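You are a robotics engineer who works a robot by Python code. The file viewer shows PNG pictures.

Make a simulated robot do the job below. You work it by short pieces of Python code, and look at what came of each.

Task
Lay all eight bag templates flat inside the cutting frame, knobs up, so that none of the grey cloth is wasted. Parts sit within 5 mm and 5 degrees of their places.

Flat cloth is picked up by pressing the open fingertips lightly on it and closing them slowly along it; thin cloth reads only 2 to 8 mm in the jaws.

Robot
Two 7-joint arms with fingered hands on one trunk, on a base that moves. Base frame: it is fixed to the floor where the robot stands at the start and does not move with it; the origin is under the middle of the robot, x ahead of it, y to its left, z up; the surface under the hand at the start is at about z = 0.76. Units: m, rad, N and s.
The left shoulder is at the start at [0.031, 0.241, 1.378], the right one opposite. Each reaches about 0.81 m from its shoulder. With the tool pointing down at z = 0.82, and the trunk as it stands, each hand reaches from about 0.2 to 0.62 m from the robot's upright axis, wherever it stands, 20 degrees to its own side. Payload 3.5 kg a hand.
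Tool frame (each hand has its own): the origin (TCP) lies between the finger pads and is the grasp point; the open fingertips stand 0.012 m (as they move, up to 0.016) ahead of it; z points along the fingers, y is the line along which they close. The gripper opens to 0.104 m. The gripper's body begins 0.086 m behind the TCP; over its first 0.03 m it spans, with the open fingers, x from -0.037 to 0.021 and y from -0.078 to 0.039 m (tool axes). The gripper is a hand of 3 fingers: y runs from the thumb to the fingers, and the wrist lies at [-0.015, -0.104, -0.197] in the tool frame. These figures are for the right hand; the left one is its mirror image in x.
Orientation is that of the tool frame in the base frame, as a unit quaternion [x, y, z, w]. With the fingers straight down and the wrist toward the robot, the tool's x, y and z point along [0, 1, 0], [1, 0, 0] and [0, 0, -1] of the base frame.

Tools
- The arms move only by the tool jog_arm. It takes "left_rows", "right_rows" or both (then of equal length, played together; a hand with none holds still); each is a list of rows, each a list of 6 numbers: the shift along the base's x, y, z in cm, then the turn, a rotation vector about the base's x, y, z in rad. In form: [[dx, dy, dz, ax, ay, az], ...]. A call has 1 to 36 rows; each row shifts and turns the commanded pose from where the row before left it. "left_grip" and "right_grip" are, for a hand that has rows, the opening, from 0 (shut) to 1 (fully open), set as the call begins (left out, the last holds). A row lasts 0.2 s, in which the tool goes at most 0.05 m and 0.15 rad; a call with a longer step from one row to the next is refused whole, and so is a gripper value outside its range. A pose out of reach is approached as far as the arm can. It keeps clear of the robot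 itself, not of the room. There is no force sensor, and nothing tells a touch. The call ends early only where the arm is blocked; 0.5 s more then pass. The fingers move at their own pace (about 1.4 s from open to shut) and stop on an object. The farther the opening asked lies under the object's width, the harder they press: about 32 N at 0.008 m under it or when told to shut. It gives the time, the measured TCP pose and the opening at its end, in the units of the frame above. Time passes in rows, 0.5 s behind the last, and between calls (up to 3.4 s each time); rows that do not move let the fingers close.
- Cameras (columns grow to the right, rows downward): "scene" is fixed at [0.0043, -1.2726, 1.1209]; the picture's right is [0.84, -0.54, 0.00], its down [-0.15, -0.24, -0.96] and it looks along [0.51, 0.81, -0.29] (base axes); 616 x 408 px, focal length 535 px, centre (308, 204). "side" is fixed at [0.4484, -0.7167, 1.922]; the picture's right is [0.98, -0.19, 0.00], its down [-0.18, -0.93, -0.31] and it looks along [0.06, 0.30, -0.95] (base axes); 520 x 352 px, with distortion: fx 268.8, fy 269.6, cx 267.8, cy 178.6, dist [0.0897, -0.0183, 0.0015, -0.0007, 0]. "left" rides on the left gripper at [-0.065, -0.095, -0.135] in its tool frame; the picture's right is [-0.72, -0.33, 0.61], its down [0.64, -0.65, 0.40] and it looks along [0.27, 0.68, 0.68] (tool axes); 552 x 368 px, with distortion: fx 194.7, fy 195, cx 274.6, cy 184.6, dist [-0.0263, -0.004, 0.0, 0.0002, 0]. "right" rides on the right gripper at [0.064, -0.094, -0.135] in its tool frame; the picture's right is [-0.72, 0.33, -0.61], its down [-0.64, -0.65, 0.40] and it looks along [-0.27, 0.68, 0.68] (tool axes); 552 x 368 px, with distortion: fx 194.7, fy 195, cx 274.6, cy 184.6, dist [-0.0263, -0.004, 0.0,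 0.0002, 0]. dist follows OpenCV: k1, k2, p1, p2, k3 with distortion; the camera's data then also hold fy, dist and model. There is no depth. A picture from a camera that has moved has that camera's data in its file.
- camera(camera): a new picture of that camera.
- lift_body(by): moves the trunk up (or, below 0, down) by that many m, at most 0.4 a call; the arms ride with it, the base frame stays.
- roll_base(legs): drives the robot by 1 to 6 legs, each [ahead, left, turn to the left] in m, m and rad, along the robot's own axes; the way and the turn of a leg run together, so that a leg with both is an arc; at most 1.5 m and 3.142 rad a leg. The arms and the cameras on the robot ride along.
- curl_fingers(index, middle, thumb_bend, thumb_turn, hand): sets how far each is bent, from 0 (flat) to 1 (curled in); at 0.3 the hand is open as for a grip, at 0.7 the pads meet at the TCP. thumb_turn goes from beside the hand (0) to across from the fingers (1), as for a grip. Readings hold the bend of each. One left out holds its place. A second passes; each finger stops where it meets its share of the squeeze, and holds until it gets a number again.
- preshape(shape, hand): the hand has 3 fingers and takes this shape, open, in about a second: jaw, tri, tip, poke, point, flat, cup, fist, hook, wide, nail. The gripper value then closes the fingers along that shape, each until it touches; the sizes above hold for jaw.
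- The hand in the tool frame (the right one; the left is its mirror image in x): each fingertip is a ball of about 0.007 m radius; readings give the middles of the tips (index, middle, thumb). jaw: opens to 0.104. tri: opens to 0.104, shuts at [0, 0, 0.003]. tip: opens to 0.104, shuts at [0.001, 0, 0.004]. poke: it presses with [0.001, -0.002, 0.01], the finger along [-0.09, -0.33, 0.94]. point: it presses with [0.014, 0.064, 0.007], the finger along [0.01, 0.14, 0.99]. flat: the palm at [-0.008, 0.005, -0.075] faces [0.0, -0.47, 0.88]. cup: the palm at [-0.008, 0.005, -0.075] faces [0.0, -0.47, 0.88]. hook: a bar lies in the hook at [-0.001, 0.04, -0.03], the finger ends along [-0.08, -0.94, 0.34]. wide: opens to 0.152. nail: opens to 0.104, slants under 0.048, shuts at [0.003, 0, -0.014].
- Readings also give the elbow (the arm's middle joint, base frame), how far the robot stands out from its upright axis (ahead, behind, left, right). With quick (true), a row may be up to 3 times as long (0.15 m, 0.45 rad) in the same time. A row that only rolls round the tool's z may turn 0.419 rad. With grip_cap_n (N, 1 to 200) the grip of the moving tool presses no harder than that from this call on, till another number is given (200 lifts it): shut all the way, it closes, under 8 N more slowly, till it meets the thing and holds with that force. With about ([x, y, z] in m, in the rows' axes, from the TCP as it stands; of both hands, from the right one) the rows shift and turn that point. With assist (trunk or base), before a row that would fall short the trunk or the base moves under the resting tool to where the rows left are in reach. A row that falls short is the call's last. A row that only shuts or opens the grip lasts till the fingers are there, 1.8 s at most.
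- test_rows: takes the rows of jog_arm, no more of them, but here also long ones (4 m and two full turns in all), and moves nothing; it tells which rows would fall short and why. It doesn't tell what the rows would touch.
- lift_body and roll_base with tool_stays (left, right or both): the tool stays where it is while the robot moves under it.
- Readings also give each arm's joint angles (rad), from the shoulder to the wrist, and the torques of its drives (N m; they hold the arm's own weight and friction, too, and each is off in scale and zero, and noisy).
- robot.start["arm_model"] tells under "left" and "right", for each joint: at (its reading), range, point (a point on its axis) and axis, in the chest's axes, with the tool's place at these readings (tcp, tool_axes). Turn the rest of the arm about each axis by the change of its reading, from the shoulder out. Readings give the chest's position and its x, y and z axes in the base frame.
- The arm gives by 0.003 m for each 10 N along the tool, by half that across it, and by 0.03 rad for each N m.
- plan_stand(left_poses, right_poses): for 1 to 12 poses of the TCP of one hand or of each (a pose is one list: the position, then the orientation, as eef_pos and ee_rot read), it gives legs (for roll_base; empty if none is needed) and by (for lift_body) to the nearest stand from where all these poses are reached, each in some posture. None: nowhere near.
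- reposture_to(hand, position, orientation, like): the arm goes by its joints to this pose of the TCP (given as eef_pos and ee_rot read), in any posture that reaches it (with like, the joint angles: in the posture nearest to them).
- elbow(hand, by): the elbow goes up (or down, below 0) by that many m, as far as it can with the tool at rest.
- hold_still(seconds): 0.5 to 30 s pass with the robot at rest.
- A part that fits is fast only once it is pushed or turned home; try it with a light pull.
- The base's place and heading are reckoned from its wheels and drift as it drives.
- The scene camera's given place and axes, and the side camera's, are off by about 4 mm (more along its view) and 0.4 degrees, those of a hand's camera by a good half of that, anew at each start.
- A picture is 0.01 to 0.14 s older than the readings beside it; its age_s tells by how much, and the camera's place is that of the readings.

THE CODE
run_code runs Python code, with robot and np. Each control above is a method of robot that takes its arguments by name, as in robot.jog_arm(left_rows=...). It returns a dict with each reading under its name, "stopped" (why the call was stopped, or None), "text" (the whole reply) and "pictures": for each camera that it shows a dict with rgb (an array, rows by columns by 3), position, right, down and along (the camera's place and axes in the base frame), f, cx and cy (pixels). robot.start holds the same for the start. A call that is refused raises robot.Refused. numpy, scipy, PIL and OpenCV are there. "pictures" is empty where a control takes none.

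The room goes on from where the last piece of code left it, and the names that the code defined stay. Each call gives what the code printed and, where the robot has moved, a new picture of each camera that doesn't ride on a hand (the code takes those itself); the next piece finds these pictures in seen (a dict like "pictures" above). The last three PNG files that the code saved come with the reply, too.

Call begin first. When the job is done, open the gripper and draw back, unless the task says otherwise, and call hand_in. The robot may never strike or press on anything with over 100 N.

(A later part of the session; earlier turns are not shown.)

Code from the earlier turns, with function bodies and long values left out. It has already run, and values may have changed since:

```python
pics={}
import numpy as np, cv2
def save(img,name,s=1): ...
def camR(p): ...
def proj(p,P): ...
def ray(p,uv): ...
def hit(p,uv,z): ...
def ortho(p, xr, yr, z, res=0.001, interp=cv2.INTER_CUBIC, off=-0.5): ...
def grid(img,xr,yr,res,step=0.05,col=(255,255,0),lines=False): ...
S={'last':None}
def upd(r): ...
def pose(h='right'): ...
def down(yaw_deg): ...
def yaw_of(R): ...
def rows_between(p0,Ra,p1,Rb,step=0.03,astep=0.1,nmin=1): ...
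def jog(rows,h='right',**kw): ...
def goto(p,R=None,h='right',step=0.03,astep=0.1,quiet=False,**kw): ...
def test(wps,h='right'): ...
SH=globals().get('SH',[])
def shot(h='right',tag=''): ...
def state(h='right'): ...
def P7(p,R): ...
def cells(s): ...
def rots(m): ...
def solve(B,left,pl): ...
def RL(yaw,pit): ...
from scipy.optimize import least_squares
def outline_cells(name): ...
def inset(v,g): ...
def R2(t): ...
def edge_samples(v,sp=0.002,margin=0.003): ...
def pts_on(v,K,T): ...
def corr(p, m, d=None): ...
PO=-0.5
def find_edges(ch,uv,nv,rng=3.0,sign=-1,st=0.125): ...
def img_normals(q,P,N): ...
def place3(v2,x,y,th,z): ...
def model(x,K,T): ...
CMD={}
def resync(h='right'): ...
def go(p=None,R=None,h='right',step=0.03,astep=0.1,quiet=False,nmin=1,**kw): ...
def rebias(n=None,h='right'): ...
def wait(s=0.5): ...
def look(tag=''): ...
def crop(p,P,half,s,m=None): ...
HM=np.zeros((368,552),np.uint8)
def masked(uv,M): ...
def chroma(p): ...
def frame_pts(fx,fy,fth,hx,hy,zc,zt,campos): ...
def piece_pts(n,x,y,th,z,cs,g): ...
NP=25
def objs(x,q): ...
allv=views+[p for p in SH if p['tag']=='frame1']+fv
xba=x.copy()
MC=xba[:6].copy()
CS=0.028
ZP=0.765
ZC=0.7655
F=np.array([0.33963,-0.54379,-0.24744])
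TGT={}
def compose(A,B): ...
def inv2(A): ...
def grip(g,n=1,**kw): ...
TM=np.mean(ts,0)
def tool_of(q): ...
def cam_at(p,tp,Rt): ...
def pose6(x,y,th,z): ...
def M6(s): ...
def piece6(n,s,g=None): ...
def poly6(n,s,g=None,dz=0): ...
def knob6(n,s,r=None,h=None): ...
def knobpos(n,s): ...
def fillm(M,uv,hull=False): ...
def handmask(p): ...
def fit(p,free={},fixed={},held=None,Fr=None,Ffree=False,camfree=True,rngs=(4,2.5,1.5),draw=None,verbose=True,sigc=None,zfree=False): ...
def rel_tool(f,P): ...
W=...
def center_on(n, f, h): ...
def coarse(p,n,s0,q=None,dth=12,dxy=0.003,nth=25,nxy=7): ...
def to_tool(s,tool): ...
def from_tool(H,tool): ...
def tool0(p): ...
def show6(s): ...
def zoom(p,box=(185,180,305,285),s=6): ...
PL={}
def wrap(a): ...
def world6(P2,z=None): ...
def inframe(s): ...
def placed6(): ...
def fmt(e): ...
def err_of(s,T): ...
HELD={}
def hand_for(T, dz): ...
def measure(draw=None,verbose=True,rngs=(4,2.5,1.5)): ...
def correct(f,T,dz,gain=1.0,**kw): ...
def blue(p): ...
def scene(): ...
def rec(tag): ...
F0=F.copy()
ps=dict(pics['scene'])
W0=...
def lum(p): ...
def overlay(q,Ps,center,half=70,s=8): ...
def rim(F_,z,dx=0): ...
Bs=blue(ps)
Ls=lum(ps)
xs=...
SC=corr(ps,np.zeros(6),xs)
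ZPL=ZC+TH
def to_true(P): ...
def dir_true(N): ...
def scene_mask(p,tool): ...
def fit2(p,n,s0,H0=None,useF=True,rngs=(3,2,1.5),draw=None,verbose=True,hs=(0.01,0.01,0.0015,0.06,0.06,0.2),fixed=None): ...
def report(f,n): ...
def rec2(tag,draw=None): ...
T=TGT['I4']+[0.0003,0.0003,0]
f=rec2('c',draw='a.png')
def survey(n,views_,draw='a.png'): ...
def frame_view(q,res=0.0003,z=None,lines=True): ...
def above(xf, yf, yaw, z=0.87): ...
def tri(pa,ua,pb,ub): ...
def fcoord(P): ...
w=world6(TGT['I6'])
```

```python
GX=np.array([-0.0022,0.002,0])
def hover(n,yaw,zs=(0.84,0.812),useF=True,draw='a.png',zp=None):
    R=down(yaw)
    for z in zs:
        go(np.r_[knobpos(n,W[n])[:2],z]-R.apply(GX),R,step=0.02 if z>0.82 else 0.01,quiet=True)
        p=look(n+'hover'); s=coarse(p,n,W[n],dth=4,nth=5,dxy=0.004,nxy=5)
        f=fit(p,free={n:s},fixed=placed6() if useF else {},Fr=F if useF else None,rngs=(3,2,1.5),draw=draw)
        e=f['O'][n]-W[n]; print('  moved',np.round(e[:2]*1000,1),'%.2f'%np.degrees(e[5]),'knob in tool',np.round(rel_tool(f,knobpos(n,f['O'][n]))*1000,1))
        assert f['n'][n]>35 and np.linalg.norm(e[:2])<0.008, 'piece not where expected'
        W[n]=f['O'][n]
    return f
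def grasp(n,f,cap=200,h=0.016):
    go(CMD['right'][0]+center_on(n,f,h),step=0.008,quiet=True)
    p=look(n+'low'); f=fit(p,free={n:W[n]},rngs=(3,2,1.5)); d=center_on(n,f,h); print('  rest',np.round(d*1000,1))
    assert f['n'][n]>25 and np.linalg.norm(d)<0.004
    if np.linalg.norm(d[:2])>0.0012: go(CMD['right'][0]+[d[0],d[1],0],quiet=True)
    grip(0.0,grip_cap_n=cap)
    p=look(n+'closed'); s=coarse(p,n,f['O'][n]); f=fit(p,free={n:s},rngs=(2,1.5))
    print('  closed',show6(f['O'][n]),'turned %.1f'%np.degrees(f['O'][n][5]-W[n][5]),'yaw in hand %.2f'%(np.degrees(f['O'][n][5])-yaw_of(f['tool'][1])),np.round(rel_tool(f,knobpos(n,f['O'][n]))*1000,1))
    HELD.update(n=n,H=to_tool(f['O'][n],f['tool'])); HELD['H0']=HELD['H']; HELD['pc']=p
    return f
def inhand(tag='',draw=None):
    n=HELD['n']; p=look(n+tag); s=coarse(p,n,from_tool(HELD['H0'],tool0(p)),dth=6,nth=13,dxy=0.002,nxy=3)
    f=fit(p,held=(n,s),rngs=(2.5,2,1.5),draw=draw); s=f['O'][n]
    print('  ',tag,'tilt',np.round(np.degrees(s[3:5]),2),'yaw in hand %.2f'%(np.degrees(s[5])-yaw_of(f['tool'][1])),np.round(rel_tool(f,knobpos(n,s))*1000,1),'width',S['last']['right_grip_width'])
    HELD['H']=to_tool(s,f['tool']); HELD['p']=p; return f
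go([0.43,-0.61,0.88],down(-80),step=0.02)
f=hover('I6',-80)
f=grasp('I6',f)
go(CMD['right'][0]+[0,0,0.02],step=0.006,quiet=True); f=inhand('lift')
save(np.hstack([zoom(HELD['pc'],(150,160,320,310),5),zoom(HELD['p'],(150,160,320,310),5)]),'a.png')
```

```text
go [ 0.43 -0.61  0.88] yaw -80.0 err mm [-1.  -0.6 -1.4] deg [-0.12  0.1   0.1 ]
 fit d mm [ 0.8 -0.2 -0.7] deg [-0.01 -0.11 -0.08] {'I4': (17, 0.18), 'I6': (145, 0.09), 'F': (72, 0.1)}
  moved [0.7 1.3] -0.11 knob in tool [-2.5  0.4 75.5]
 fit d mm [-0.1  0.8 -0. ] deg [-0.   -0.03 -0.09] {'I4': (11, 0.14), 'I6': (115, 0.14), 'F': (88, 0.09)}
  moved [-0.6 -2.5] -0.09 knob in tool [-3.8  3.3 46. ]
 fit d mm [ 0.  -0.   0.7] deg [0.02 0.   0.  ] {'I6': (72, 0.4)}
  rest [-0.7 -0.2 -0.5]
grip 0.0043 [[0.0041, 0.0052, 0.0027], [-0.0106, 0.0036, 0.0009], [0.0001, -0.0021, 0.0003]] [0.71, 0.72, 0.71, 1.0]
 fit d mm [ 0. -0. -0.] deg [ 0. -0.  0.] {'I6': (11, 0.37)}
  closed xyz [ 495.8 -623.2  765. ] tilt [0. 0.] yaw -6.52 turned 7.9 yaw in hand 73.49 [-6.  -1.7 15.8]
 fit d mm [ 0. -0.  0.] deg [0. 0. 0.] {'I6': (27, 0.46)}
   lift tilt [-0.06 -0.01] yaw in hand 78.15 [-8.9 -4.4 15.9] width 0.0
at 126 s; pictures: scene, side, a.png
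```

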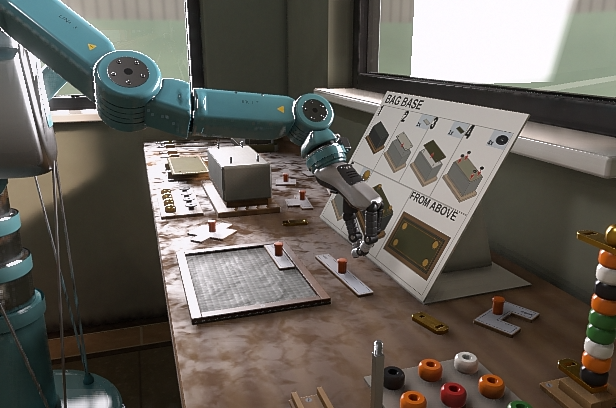

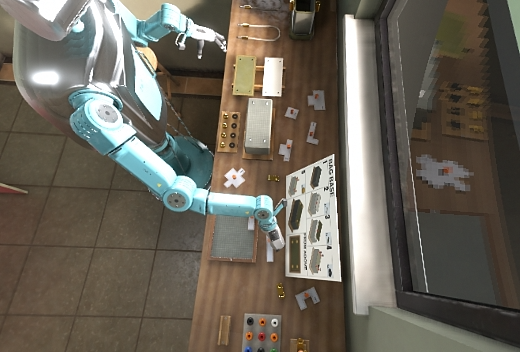

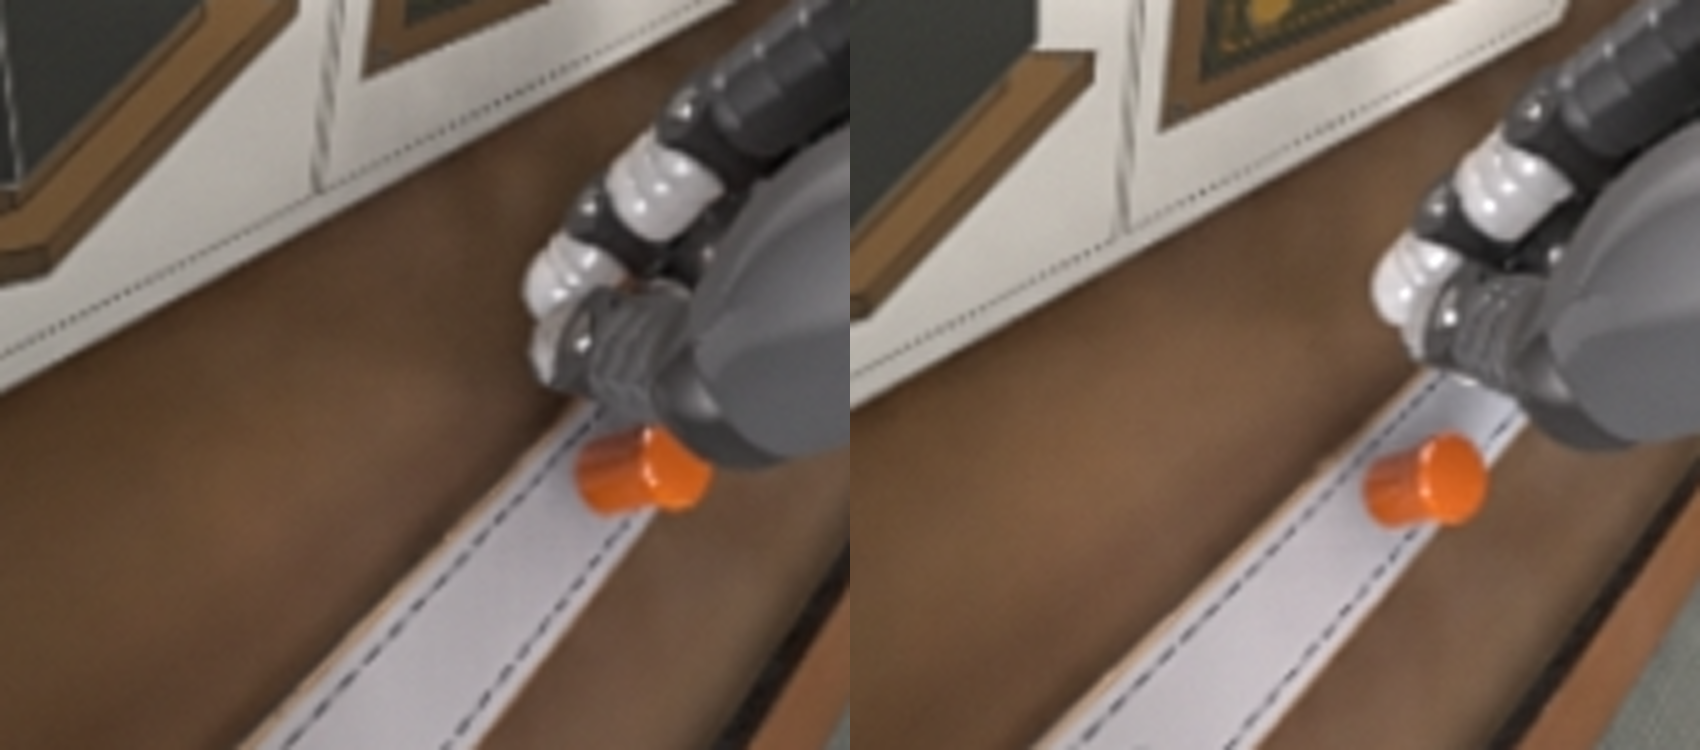

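```python
go(CMD['right'][0]+[0,0,0.02],step=0.01,quiet=True)
grip(0.4,grip_cap_n=10)
pl=[p for p in SH if p['tag'] in('I6hover','I6low')]
ims=[]
for p in pl:
    f=fit(p,free={'I6':W['I6']},rngs=(3,2,1.5)); s=f['O']['I6']; P,_=piece6('I6',s); ok=f['obs']['I6'][2]
    print(show6(s),np.round(rel_tool(f,knobpos('I6',s))*1000,1))
    ims.append(overlay(f['q'],[(P[ok],(0,200,0)),(P[~ok],(255,0,255)),(knob6('I6',s),(0,0,255))],s[:3],80,4))
save(np.hstack(ims),'a.png')
go([0.48,-0.65,0.86],down(-70),step=0.02)
p=look('I6again'); xr=(0.38,0.58); yr=(-0.76,-0.48)
save(grid(ortho(corr(p,MC),xr,yr,ZP,0.0003),xr,yr,0.0003,0.02),'b.png')
```

```text
grip 0.0409 [[0.0057, 0.0264, 0.0034], [-0.0113, 0.0278, 0.0031], [-0.0009, -0.028, 0.0034]] [0.54, 0.54, 0.54, 1.0]
 fit d mm [ 0. -0.  0.] deg [-0.  0. -0.] {'I6': (144, 0.07)}
xyz [ 499.3 -627.3  765. ] tilt [0. 0.] yaw -14.27 [-3.6  2.5 76.3]
 fit d mm [0.  0.  0.3] deg [ 0.  0. -0.] {'I6': (115, 0.13)}
xyz [ 500.3 -628.6  765. ] tilt [0. 0.] yaw -14.33 [-3.8  3.3 46.4]
 fit d mm [ 0.  -0.   0.7] deg [0.02 0.   0.  ] {'I6': (72, 0.4)}
xyz [ 499.7 -626.3  765. ] tilt [0. 0.] yaw -14.56 [-2.8  2.  16.5]
go [ 0.48 -0.65  0.86] yaw -70.0 err mm [0.1 0.1 0.9] deg [-0.13  0.09  0.15]
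at 130 s; pictures: scene, side, a.png, b.png
```

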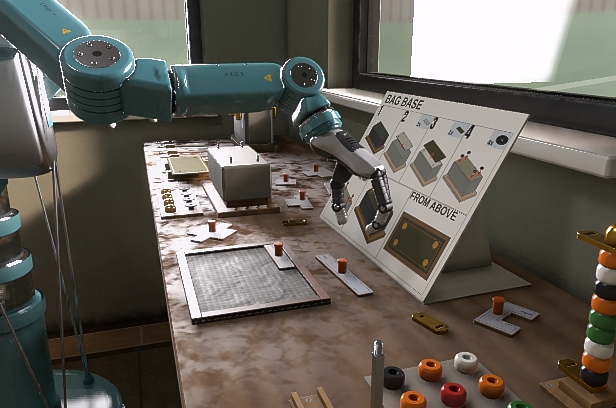

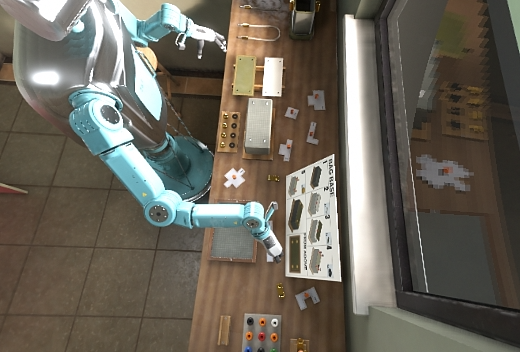

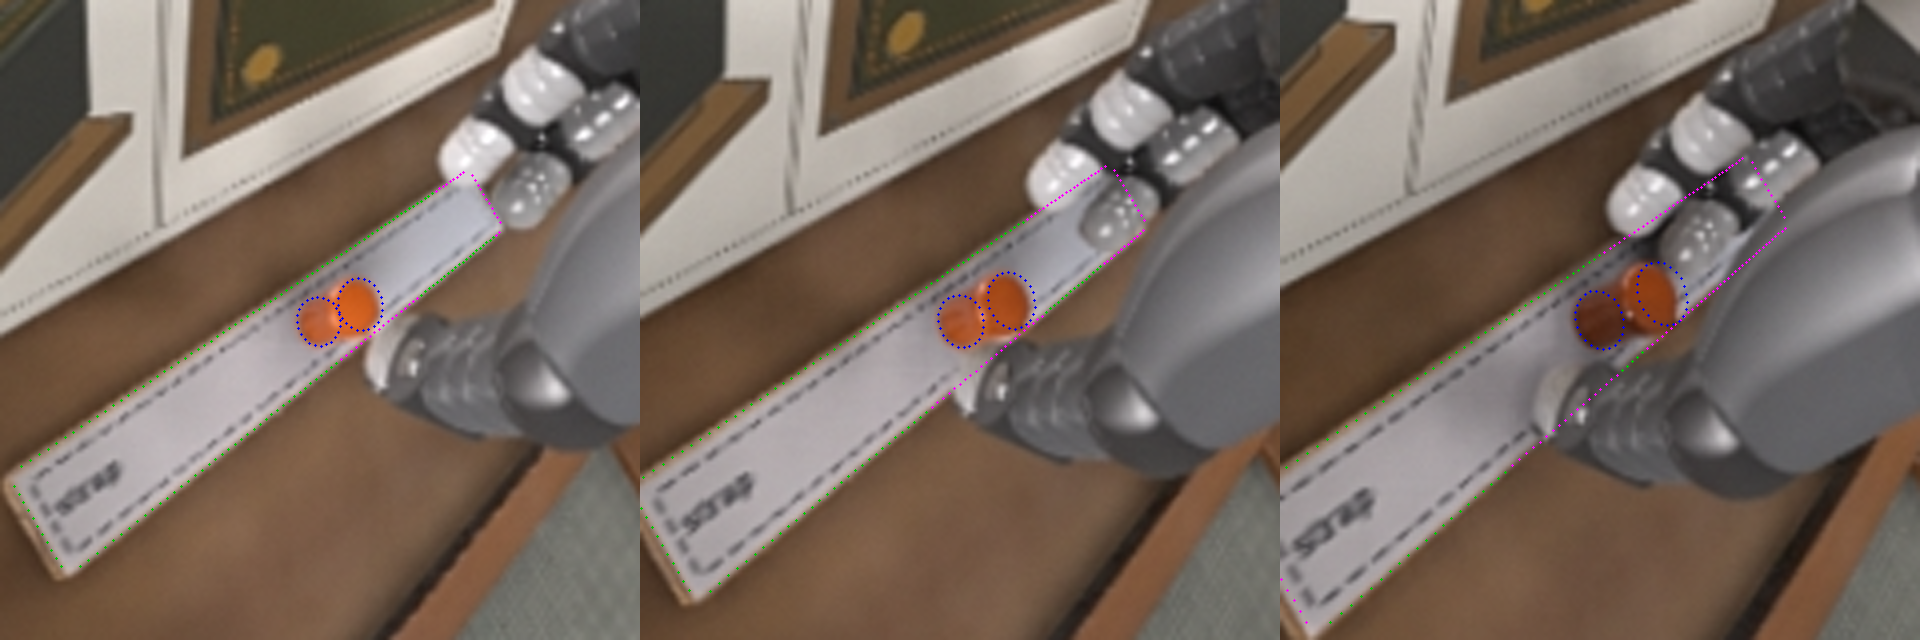

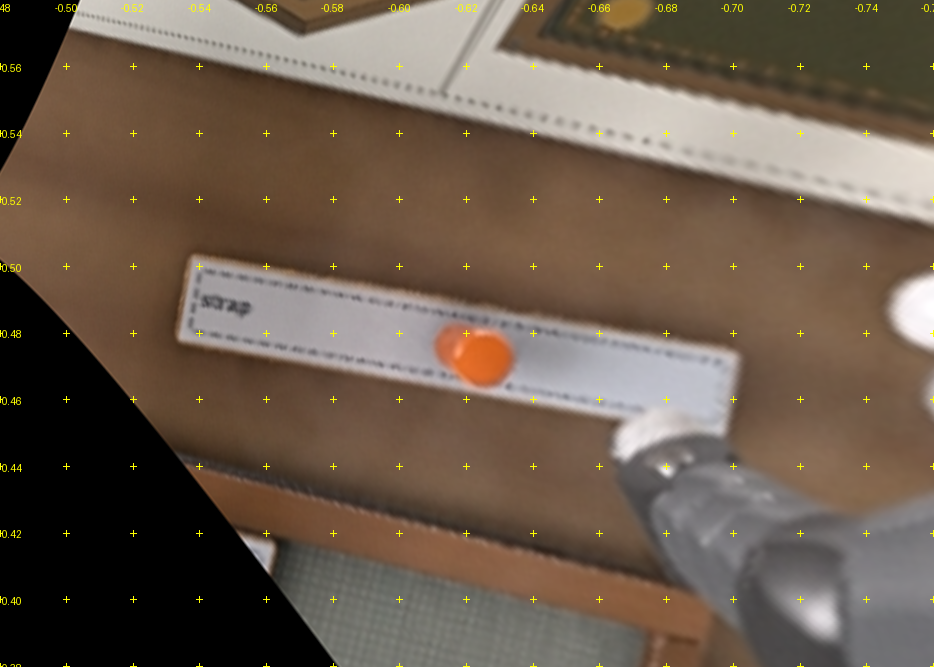

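```python
KH=0.021
def grasp(n,f,cap=10,h=0.016):
    go(CMD['right'][0]+center_on(n,f,h),step=0.008,quiet=True)
    p=look(n+'low'); s=coarse(p,n,W[n],dth=1,nth=3,dxy=0.003,nxy=7); f=fit(p,free={n:s},rngs=(2.5,2,1.5)); d=center_on(n,f,h); print('  rest',np.round(d*1000,1))
    assert f['n'][n]>25 and np.linalg.norm(d)<0.004
    if np.linalg.norm(d[:2])>0.0008: go(CMD['right'][0]+[d[0],d[1],0],quiet=True)
    r=grip(0.0,grip_cap_n=cap)
    p=look(n+'closed'); s=coarse(p,n,f['O'][n]); f=fit(p,free={n:s},rngs=(2,1.5))
    print('  closed',show6(f['O'][n]),'turned %.1f'%np.degrees(f['O'][n][5]-W[n][5]),'yaw in hand %.2f'%(np.degrees(f['O'][n][5])-yaw_of(f['tool'][1])),np.round(rel_tool(f,knobpos(n,f['O'][n]))*1000,1))
    HELD.update(n=n,H=to_tool(f['O'][n],f['tool'])); HELD['H0']=HELD['H']; HELD['pc']=p
    save(zoom(p,(150,160,320,310),5),'a.png')
    assert f['n'][n]>25 and S['last']['right_grip_width']>0.005, 'grip looks wrong'
    return f
s=coarse(p,'I6',pose6(0.4765,-0.6175,np.radians(-10),ZP),dth=4,nth=9,dxy=0.004,nxy=9); f=fit(p,free={'I6':s}); W['I6']=f['O']['I6']; print(show6(W['I6']))
GX=np.array([-0.0018,0.002,0])
f=hover('I6',-70)
f=grasp('I6',f)
go(CMD['right'][0]+[0,0,0.02],step=0.006,quiet=True); f=inhand('lift')
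save(np.hstack([zoom(HELD['pc'],(150,160,320,310),5),zoom(HELD['p'],(150,160,320,310),5)]),'a.png')
```

```text
fit d mm [ 0.   0.  -0.2] deg [ 0.03 -0.   -0.  ] {'I6': (160, 0.13)}
xyz [ 476.2 -617.1  765. ] tilt [0. 0.] yaw -9.98
 fit d mm [ 0.7 -0.4 -0.1] deg [-0.01 -0.08 -0.09] {'I4': (41, 0.39), 'I6': (157, 0.1), 'F': (51, 0.11)}
  moved [ 1.4 -0.1] -0.17 knob in tool [-0.3  1.5 75.9]
 fit d mm [ 0.3 -0.5  0.6] deg [-0.02 -0.03 -0.07] {'I4': (29, 0.17), 'I6': (124, 0.24), 'F': (62, 0.18)}
  moved [ 0.3 -0.2] 0.03 knob in tool [-1.4  0.5 46.9]
 fit d mm [-0.  -0.   0.9] deg [ 0.02  0.   -0.  ] {'I6': (91, 0.38)}
  rest [-0.3 -1.6 -2.1]
grip 0.0063 [[0.006, 0.0053, 0.0041], [-0.0119, 0.008, 0.0039], [0.0006, -0.0129, 0.003]] [0.71, 0.69, 0.66, 1.0]
 fit d mm [ 0.  -0.   0.7] deg [ 0.02  0.   -0.  ] {'I6': (83, 0.17)}
  closed xyz [ 473.9 -618.   765. ] tilt [0. 0.] yaw -9.63 turned 0.5 yaw in hand 60.40 [-4.8  0.4 18.9]
 fit d mm [ 0.   0.  -0.2] deg [-0.01  0.   -0.  ] {'I6': (82, 0.12)}
   lift tilt [0.22 0.  ] yaw in hand 59.68 [-5.4  1.  18.6] width 0.0059
at 139 s; pictures: scene, side, a.png
```

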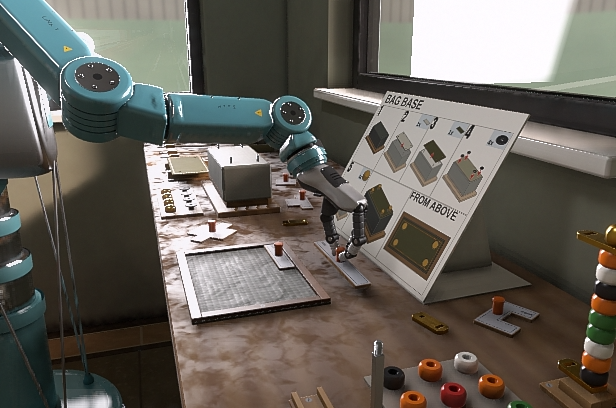

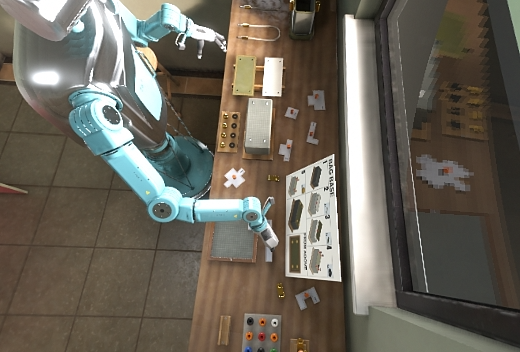

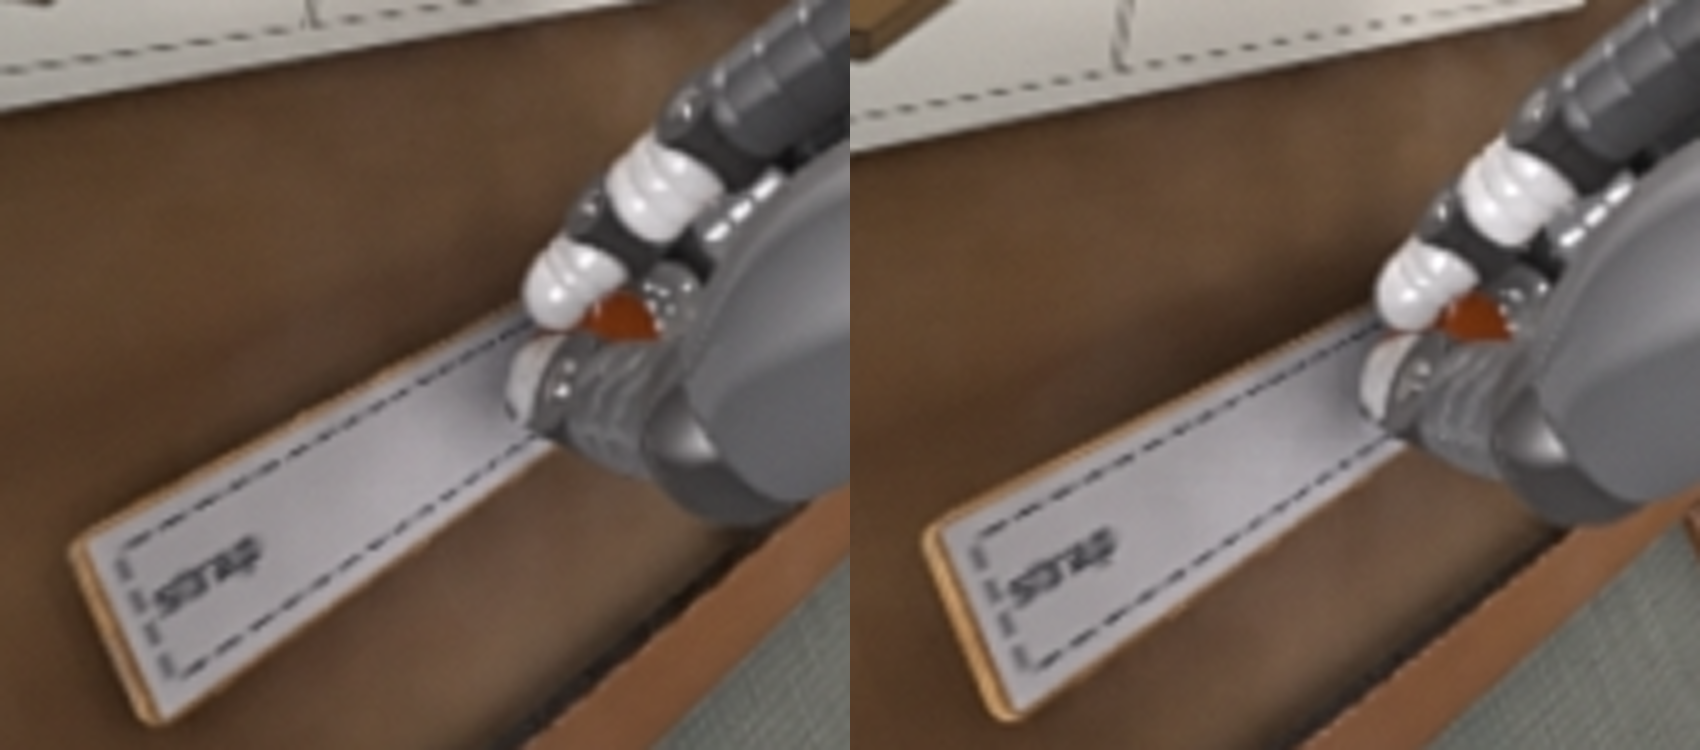

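```python
go(CMD['right'][0]-[0,0,0.020],step=0.006,quiet=True); grip(0.4)
go(CMD['right'][0]+[0,0,0.03],step=0.01,quiet=True)
# edge bias of the new colour channel, from the calibration views
for n,vs in (('cross',allv[:10]),('I6',allv[13:18]),('I4',allv[15:])):
    for p in vs:
        i=[k for k,v in enumerate(allv) if v is p][0]; q=corr(p,xba[:6],xba[NP+6*i:NP+6+6*i]); P,N=piece6(n,W0[n]); uv,nv=img_normals(q,P,N)
        e,g,ok=find_edges(blue(p),uv,nv,2); ok&=~masked(uv,HM)&(g>15)
        if ok.sum()>30:
            d=((e-uv)*nv).sum(1)[ok]; mmpx=1e-1/np.abs(((proj(q,P+N*1e-4)-uv)*nv).sum(1))[ok]; fac=(((q['position']-P)*N).sum(1)>0)[ok]
            print(n,i,ok.sum(),'px %.2f mm %.2f'%(np.median(d),np.median(d*mmpx)),'facing %.2f away %.2f'%(np.median((d*mmpx)[fac]) if fac.any() else 9,np.median((d*mmpx)[~fac]) if (~fac).any() else 9),'mm/px %.2f'%np.median(mmpx))
```

```text
grip 0.041 [[0.0065, 0.0281, 0.0046], [-0.0109, 0.028, 0.0044], [0.0001, -0.0291, 0.003]] [0.54, 0.54, 0.53, 1.0]
cross 0 160 px 0.05 mm 0.07 facing 0.04 away 0.13 mm/px 1.65
cross 1 160 px -0.26 mm -0.26 facing -0.31 away -0.24 mm/px 1.05
cross 2 160 px -0.25 mm -0.18 facing -0.39 away -0.16 mm/px 0.81
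cross 3 160 px -0.20 mm -0.21 facing -0.17 away -0.23 mm/px 1.07
cross 4 160 px -0.20 mm -0.18 facing -0.27 away -0.14 mm/px 0.91
cross 5 160 px -0.18 mm -0.15 facing -0.28 away -0.13 mm/px 0.84
cross 6 160 px -0.12 mm -0.13 facing -0.18 away -0.07 mm/px 1.13
cross 7 144 px -0.07 mm -0.09 facing -0.10 away -0.06 mm/px 1.35
cross 8 160 px -0.09 mm -0.12 facing -0.16 away -0.10 mm/px 1.29
cross 9 152 px -0.04 mm -0.06 facing -0.06 away -0.03 mm/px 1.41
I6 13 176 px 0.08 mm 0.15 facing 0.15 away 0.16 mm/px 1.96
I6 14 179 px 0.02 mm 0.03 facing 0.03 away 0.04 mm/px 1.67
I6 15 178 px -0.03 mm -0.04 facing -0.12 away -0.02 mm/px 1.41
I6 16 179 px -0.06 mm -0.08 facing -0.09 away -0.07 mm/px 1.44
I6 17 138 px -0.04 mm -0.07 facing -0.08 away -0.06 mm/px 1.58
I4 15 119 px -0.00 mm -0.00 facing -0.02 away 0.03 mm/px 1.42
I4 17 112 px -0.26 mm -0.24 facing -0.21 away -0.26 mm/px 0.87
I4 18 69 px -0.03 mm -0.03 facing -0.02 away -0.36 mm/px 1.17
at 143 s; pictures: scene, side
```

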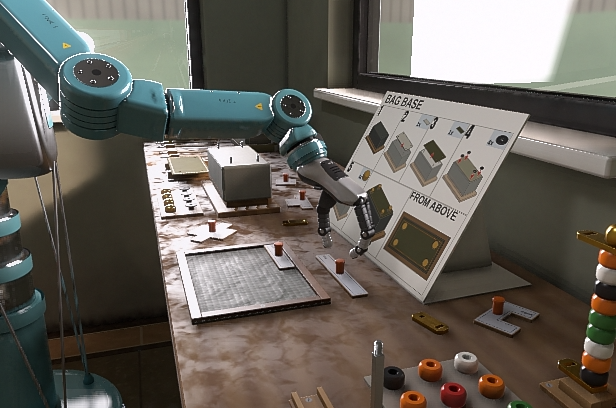

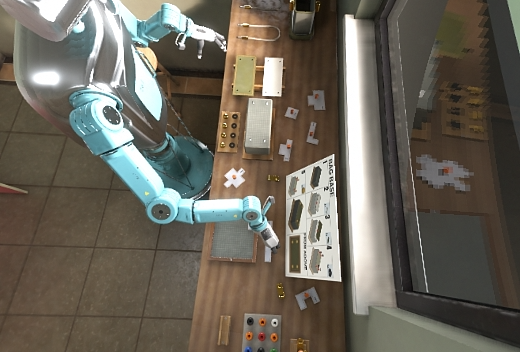

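```python
GI=0.0017
_fe=find_edges if 'find_edges0' not in globals() else find_edges0
find_edges0=_fe
def find_edges(ch,uv,nv,rng=3.0,sign=-1,st=0.125,bias=0.33):
    b=bias if sign==-1 else 0
    e,g,ok=find_edges0(ch,uv+b*nv,nv,rng,sign,st); return e-b*nv,g,ok
# redo the scene camera with the same convention
for rng in (2,1.5):
    q=corr(ps,np.zeros(6),xs); ob=[]
    for n in ('I4','I6'):
        P,N=piece6(n,W0[n]); uv,nv=img_normals(q,P,N); e,g,ok=find_edges(Bs,uv,nv,rng); ok&=g>20; ob.append((P[ok],e[ok],nv[ok]))
    P,N=rim(F0,ZC); uv,nv=img_normals(q,P,N); e,g,ok=find_edges0(Ls,uv,nv,rng); ok&=(g>15)&(((q['position']-P)*N).sum(1)<0); ob.append((P[ok],e[ok],nv[ok]))
    def res(x):
        q=corr(ps,np.zeros(6),x); return np.concatenate([((proj(q,P)-e)*nv).sum(1)/0.6 for P,e,nv in ob]+[x/np.r_[[0.007]*3,[0.007]*3]])
    s_=least_squares(res,xs,loss='cauchy',f_scale=0.7,x_scale=1e-3); xs=s_.x; print(np.round(xs*1000,2),np.median(np.abs(s_.fun))*0.6,[np.round(np.median(((proj(corr(ps,np.zeros(6),xs),P)-e)*nv).sum(1)),2) for P,e,nv in ob])
SC=corr(ps,np.zeros(6),xs)
def look(tag=''):
    wait(0.5); p=shot('right',tag); p['cmd']=(CMD['right'][0].copy(),CMD['right'][1])
    d=CMD['right'][0]-tool0(p)[0]; p['dcmd']=d
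    if np.linalg.norm(d)<0.004: p['position']=np.asarray(p['position'])+0.5*d
    return p
GX=np.array([0.0,0.001,0])
p=look('I6'); s=coarse(p,'I6',pose6(0.4739,-0.618,np.radians(-10),ZP),dth=4,nth=9,dxy=0.004,nxy=9); f=fit(p,free={'I6':s}); W['I6']=f['O']['I6']; print(show6(W['I6']))
f=hover('I6',-70,zs=(0.81,))
f=grasp('I6',f,cap=8)
go(CMD['right'][0]+[0,0,0.02],step=0.006,quiet=True); f=inhand('lift'); wait(3); f=inhand('wait')
save(np.hstack([zoom(HELD['pc'],(150,160,320,310),5),zoom(HELD['p'],(150,160,320,310),5)]),'a.png')
```

```text
[-2.28 11.23 -2.07  5.1   0.02  4.38] 0.09879194336511887 [np.float64(-0.09), np.float64(0.04), np.float64(0.03)]
[-2.28 11.23 -2.07  5.1   0.04  4.39] 0.09755239840041165 [np.float64(-0.09), np.float64(0.04), np.float64(0.04)]
 fit d mm [0.  0.  0.4] deg [0.01 0.   0.  ] {'I6': (117, 0.11)}
xyz [ 472.7 -616.1  765. ] tilt [0. 0.] yaw -13.55
 fit d mm [ 0.5  0.2 -0.1] deg [-0.01 -0.05 -0.11] {'I4': (35, 0.15), 'I6': (127, 0.09), 'F': (56, 0.18)}
  moved [ 0.2 -0.7] -0.22 knob in tool [-0.5  0.7 45.7]
 fit d mm [0.  0.  0.7] deg [ 0.01 -0.   -0.  ] {'I6': (97, 0.13)}
  rest [ 1.3  0.  -0.2]
grip 0.0052 [[0.0058, 0.006, 0.0035], [-0.011, 0.0063, 0.0047], [-0.0004, -0.0149, 0.0032]] [0.7, 0.7, 0.64, 1.0]
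 fit d mm [ 0.  -0.   0.7] deg [ 0.02 -0.    0.  ] {'I6': (82, 0.16)}
  closed xyz [ 469.8 -614.8  765. ] tilt [0. 0.] yaw -14.61 turned -0.8 yaw in hand 55.40 [-2.4 -1.6 16.1]
Traceback (most recent call last):
  File "code35", line 26, in <module>
    f=grasp('I6',f,cap=8)
  File "code33", line 13, in grasp
    assert f['n'][n]>25 and S['last']['right_grip_width']>0.005, 'grip looks wrong'
           ^^^^^^^^^^^^^^^^^^^^^^^^^^^^^^^^^^^^^^^^^^^^^^^^^^^^
AssertionError: grip looks wrong
at 150 s; pictures: scene, side, a.png
```

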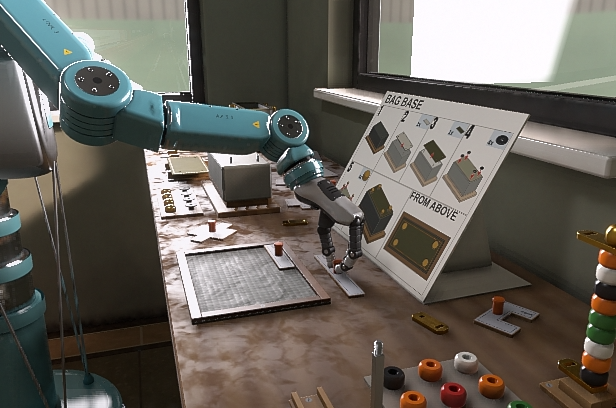

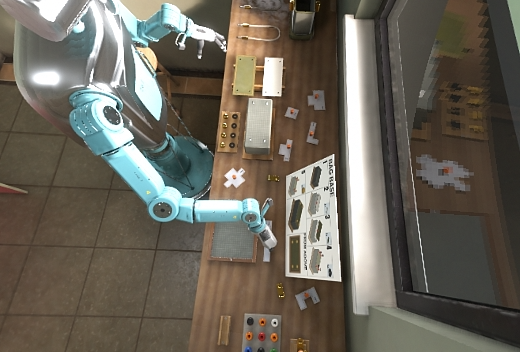

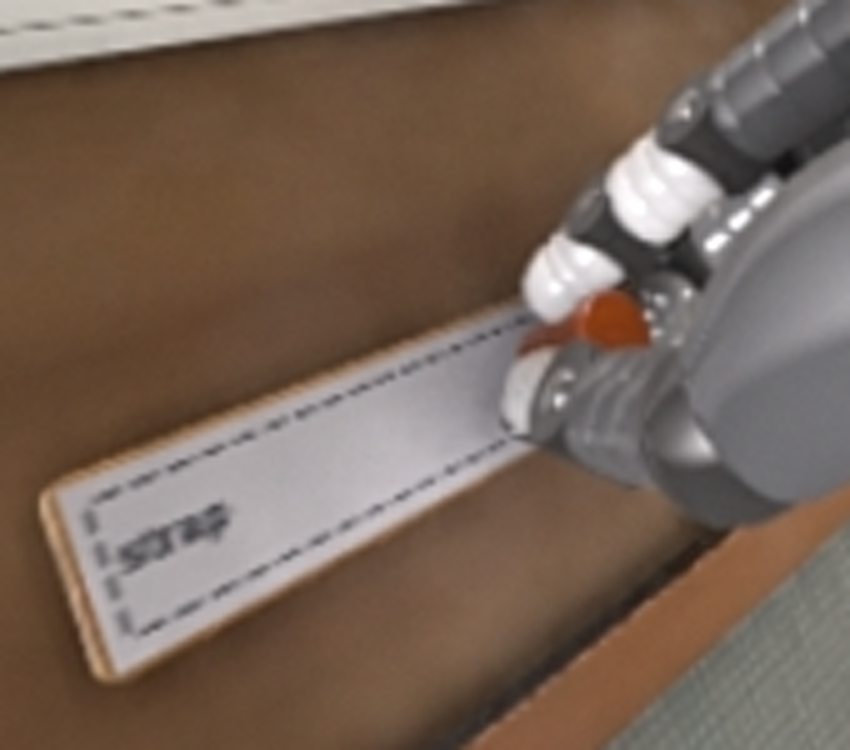

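```python
go(CMD['right'][0]+[0,0,0.02],step=0.006,quiet=True); f=inhand('lift'); wait(3); f=inhand('wait')
go(CMD['right'][0]+[0,0,0.035],step=0.012,quiet=True)
T=TGT['I6']+[0.006,0,0]
tp,R=hand_for(T,0.03); print(tp,yaw_of(R))
go(np.r_[tp[:2],CMD['right'][0][2]],R,step=0.02); go(tp,R,step=0.01)
f=rec2('I6 30')
correct(f,T,0.008,step=0.008); f=rec2('I6 8',draw='a.png')
```

```text
fit d mm [-0.   0.   0.2] deg [ 0.01 -0.    0.  ] {'I6': (82, 0.13)}
   lift tilt [-0.31 -0.02] yaw in hand 55.45 [-2.4 -1.3 16.4] width 0.0046
 fit d mm [-0.  -0.   0.1] deg [ 0.01 -0.   -0.  ] {'I6': (82, 0.23)}
   wait tilt [-0.38 -0.01] yaw in hand 55.03 [-2.2 -1.6 16.3] width 0.0047
[ 0.2801826  -0.52883993  0.81599758] -69.2082155587382
go [ 0.2802 -0.5288  0.8353] yaw -69.2 err mm [ 0.2 -2.8 -0.1] deg [ 0.05  0.36 -0.17]
go [ 0.2802 -0.5288  0.816 ] yaw -69.2 err mm [ 0.9 -2.7 -0.5] deg [-0.08  0.45 -0.17]
I6 30 cmd z 0.8160 tool z 0.8174  I6 err (5.81, -1.76 mm, -0.55 deg) seat 30.6 tilt(frame axes) [-0.86  5.11] yaw in hand 54.71 knob in tool [-2.7 -1.5 17.1]
I6 8 cmd z 0.7934 tool z 0.7953  I6 err (4.60, 0.99 mm, 0.03 deg) seat 8.7 tilt(frame axes) [-0.74  4.49] yaw in hand 54.77 knob in tool [-2.6 -1.5 17. ]
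at 162 s; pictures: scene, side, a.png
```

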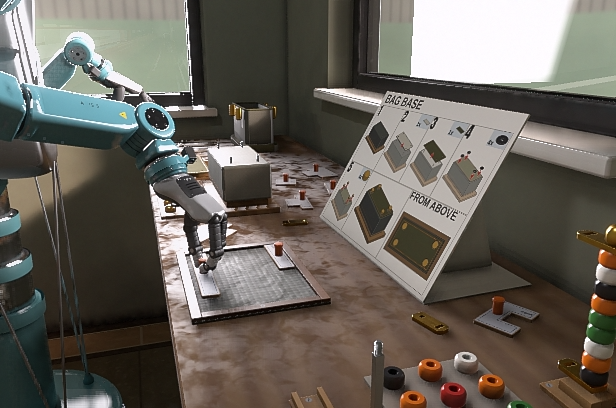

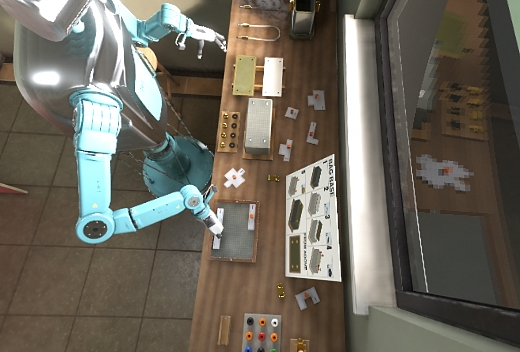

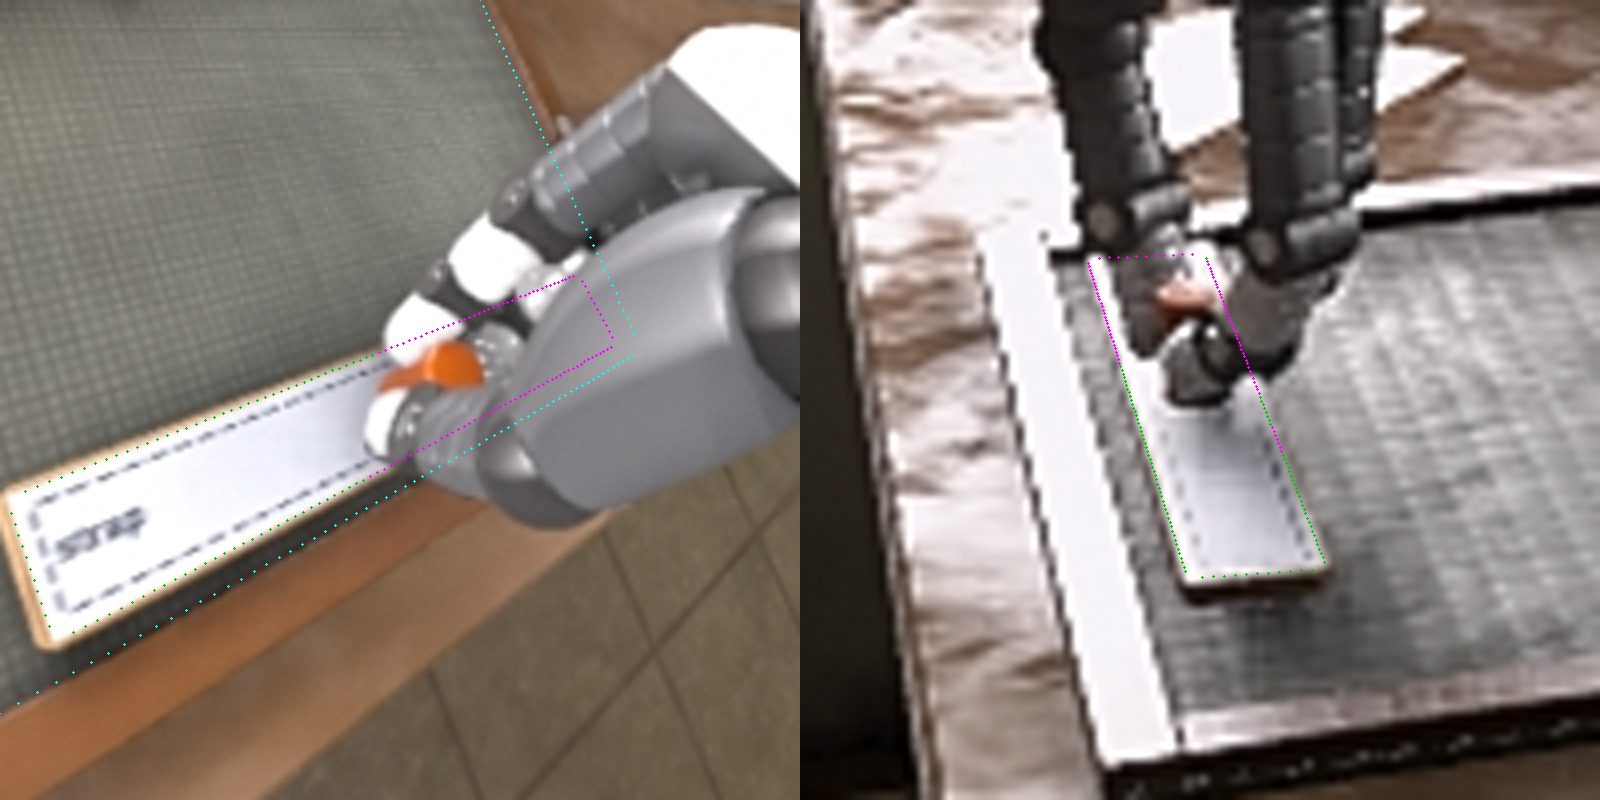

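```python
T=TGT['I6']+[0.004,0,0]
correct(f,T,0.002,step=0.004); f=rec2('I6 2')
T=TGT['I6']+[-0.0007,0,0]
correct(f,T+[0.001,0,0],0.001,step=0.003); f=rec2('I6 1')
correct(f,T,-0.0003,step=0.003); f=rec2('I6 0',draw='a.png')
```

```text
I6 2 cmd z 0.7868 tool z 0.7886  I6 err (4.34, -1.12 mm, 0.21 deg) seat 2.2 tilt(frame axes) [-0.43  2.93] yaw in hand 54.96 knob in tool [-2.4 -1.5 16.7]
I6 1 cmd z 0.7856 tool z 0.7867  I6 err (0.38, 0.33 mm, -0.02 deg) seat 0.5 tilt(frame axes) [-0.62  2.28] yaw in hand 54.74 knob in tool [-2.6 -1.7 16.5]
I6 0 cmd z 0.7847 tool z 0.7863  I6 err (-0.30, 0.70 mm, -0.00 deg) seat 0.1 tilt(frame axes) [0.11 2.85] yaw in hand 54.72 knob in tool [-2.2 -1.6 16.4]
at 165 s; pictures: scene, side, a.png
```

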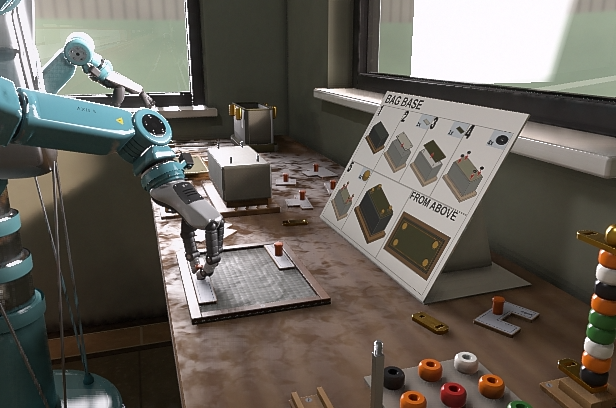

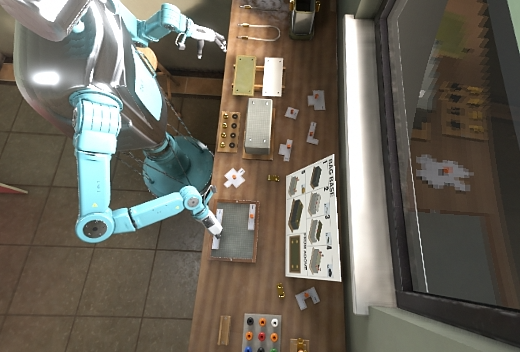

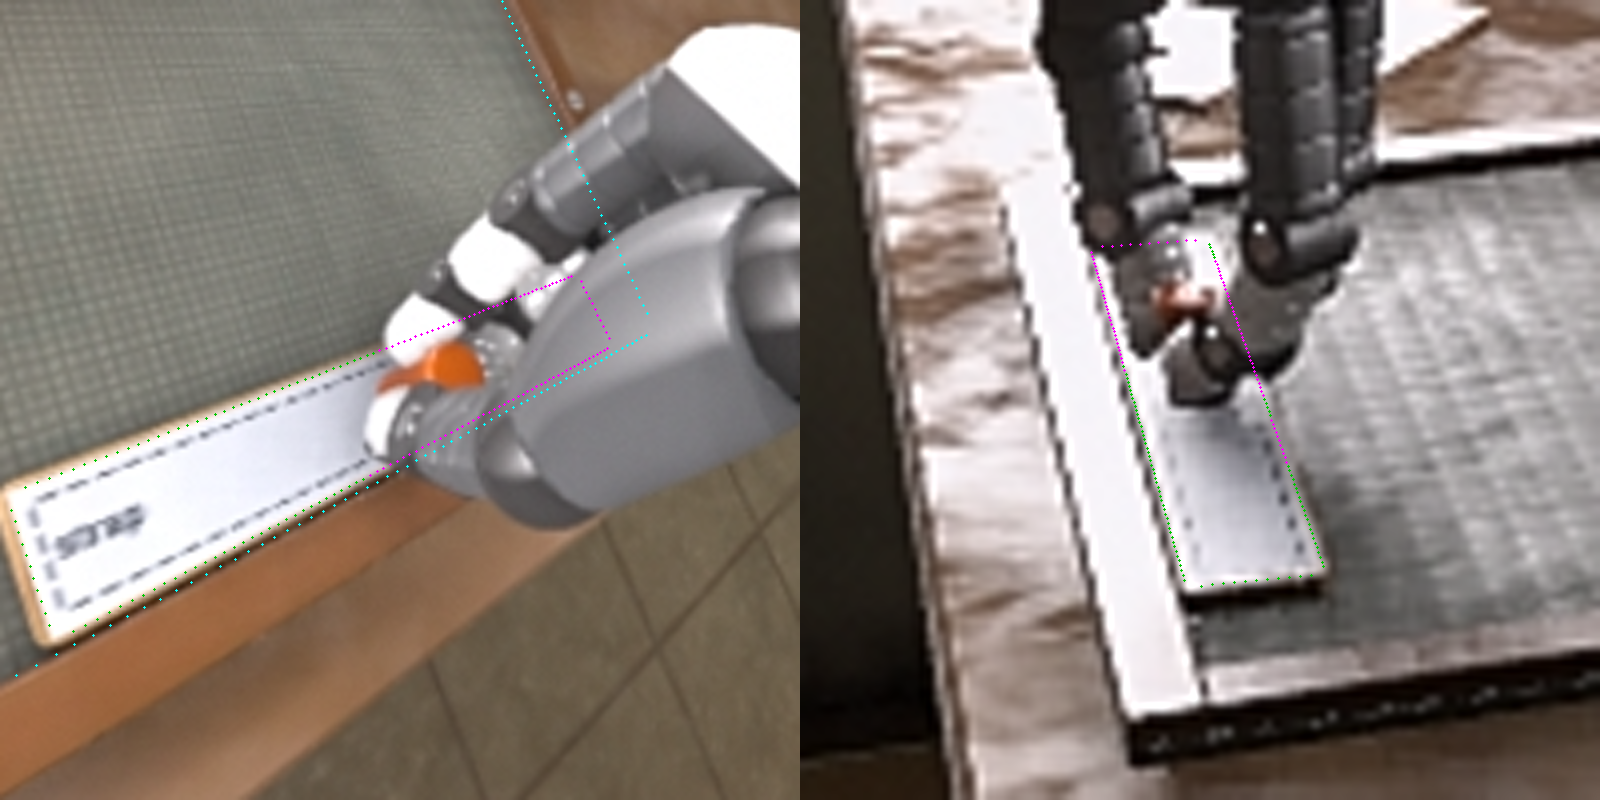

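```python
go(CMD['right'][0]+np.r_[R2(F[2])@[-0.0005,-0.0004],-0.0005],quiet=True)
grip(0.35)
go(CMD['right'][0]+[0,0,0.04],step=0.01,quiet=True); go(CMD['right'][0]+[0,0,0.04],step=0.02,quiet=True)
survey('I6',[above(-0.07,0.04,-45,0.90),above(-0.09,0.02,-15,0.90),above(-0.06,0.07,-100,0.90)])
```

```text
grip 0.0342 [[0.006, 0.0248, 0.0042], [-0.0106, 0.0244, 0.0041], [-0.0002, -0.0269, 0.0031]] [0.56, 0.56, 0.57, 1.0]
 fit d mm [ 0.2 -1.2  0.5] deg [-0.02  0.03 -0.04] {'I4': (117, 0.1), 'I6': (184, 0.17), 'F': (129, 0.18)}
   I6 (-0.29, -0.43 mm, -0.18 deg)
 fit d mm [ 0.2 -0.8  0.7] deg [ 0.04 -0.06 -0.03] {'I4': (117, 0.14), 'I6': (181, 0.17), 'F': (127, 0.16)}
   I6 (-0.39, -0.31 mm, -0.21 deg)
 fit d mm [-0.6 -1.2  0.4] deg [-0.09  0.07  0.  ] {'I4': (57, 0.41), 'I6': (184, 0.1), 'F': (136, 0.13)}
   I6 (-0.87, -0.49 mm, -0.04 deg)
at 178 s; pictures: scene, side
```

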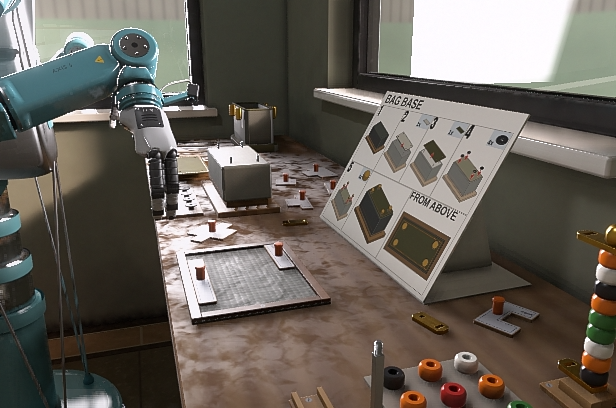

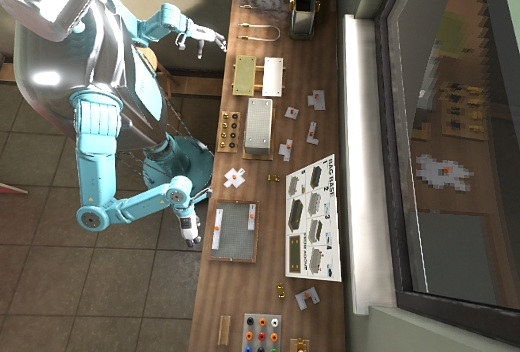

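```python
def grasp(n,f,cap=8,h=0.016):
    go(CMD['right'][0]+center_on(n,f,h),step=0.008,quiet=True)
    p=look(n+'low'); s=coarse(p,n,W[n],dth=1,nth=3,dxy=0.003,nxy=7); f=fit(p,free={n:s},rngs=(2.5,2,1.5)); d=center_on(n,f,h); print('  rest',np.round(d*1000,1))
    assert f['n'][n]>25 and np.linalg.norm(d)<0.004
    if np.linalg.norm(d)>0.0008: go(CMD['right'][0]+[d[0],d[1],0.7*d[2]],quiet=True)
    r=grip(0.0,grip_cap_n=cap)
    p=look(n+'closed'); s=coarse(p,n,f['O'][n],dxy=0.004,nxy=9); f=fit(p,free={n:s},rngs=(2,1.5)); k=rel_tool(f,knobpos(n,f['O'][n]))
    print('  closed',show6(f['O'][n]),'turned %.1f'%np.degrees(f['O'][n][5]-W[n][5]),'yaw in hand %.2f'%(np.degrees(f['O'][n][5])-yaw_of(f['tool'][1])),np.round(k*1000,1))
    HELD.update(n=n,H=to_tool(f['O'][n],f['tool'])); HELD['H0']=HELD['H']; HELD['pc']=p
    assert f['n'][n]>25 and S['last']['right_fingertips'][2][1]<-0.009 and -0.004<k[0]<0.002, 'grip looks wrong'
    return f
def pair(): return np.hstack([zoom(HELD['pc'],(150,150,330,310),5),zoom(HELD['p'],(150,150,330,310),5)])
GX=np.array([0.0,0.0,0])
w=world6(TGT['cross']); k=W['cross'][:2]
print(test([([0.30,-0.5,0.88],down(-55)),(np.r_[k,0.86],down(-55)),(np.r_[k,0.78],down(-55)),(np.r_[k,0.84],down(-55)),(np.r_[w[:2],0.84],down(-13)),(np.r_[w[:2],0.784],down(-13))]))
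save(frame_view(corr(SH[-2],MC)),'b.png')
go([0.30,-0.5,0.88],down(-55),quiet=True); go(np.r_[k,0.87],down(-55),quiet=True)
f=hover('cross',-55,draw=None)
f=grasp('cross',f)
go(CMD['right'][0]+[0,0,0.02],step=0.006,quiet=True); f=inhand('lift')
save(pair(),'a.png')
```

```text
every row is in reach
right fingertips at the last pose, as now bent (base frame): [[0.386, -0.521, 0.78], [0.382, -0.537, 0.78], [0.335, -0.515, 0.781]]
 fit d mm [-0.3 -0.   0.2] deg [-0.01  0.01  0.  ] {'I6': (56, 0.12), 'cross': (134, 0.07)}
  moved [ 0.3 -0.7] 0.13 knob in tool [ 1.7  0.6 74.9]
 fit d mm [-0.2 -0.2  0.5] deg [-0.04  0.01  0.01] {'I6': (40, 0.08), 'cross': (122, 0.06), 'F': (8, 0.81)}
  moved [-0.1 -0. ] -0.06 knob in tool [ 0.9 -0.3 47.5]
 fit d mm [-0.   0.   0.3] deg [-0.01 -0.01 -0.  ] {'cross': (88, 0.08)}
  rest [-0.5 -0.1  0.2]
grip 0.0029 [[0.0064, 0.0064, 0.005], [-0.0106, 0.0092, 0.0046], [0.0001, -0.0129, 0.0025]] [0.69, 0.68, 0.67, 1.0]
 fit d mm [0.  0.  0.3] deg [-0.01 -0.02 -0.  ] {'cross': (95, 0.08)}
  closed xyz [ 374.3 -320.   765. ] tilt [0. 0.] yaw 35.02 turned 1.4 yaw in hand 90.22 [-3.4  0.5 15.8]
 fit d mm [ 0.   0.  -0.1] deg [-0.01 -0.02  0.  ] {'cross': (94, 0.11)}
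   lift tilt [0.41 0.74] yaw in hand 87.79 [-3.8  1.  15.7] width 0.0033
at 191 s; pictures: scene, side, b.png, a.png
```

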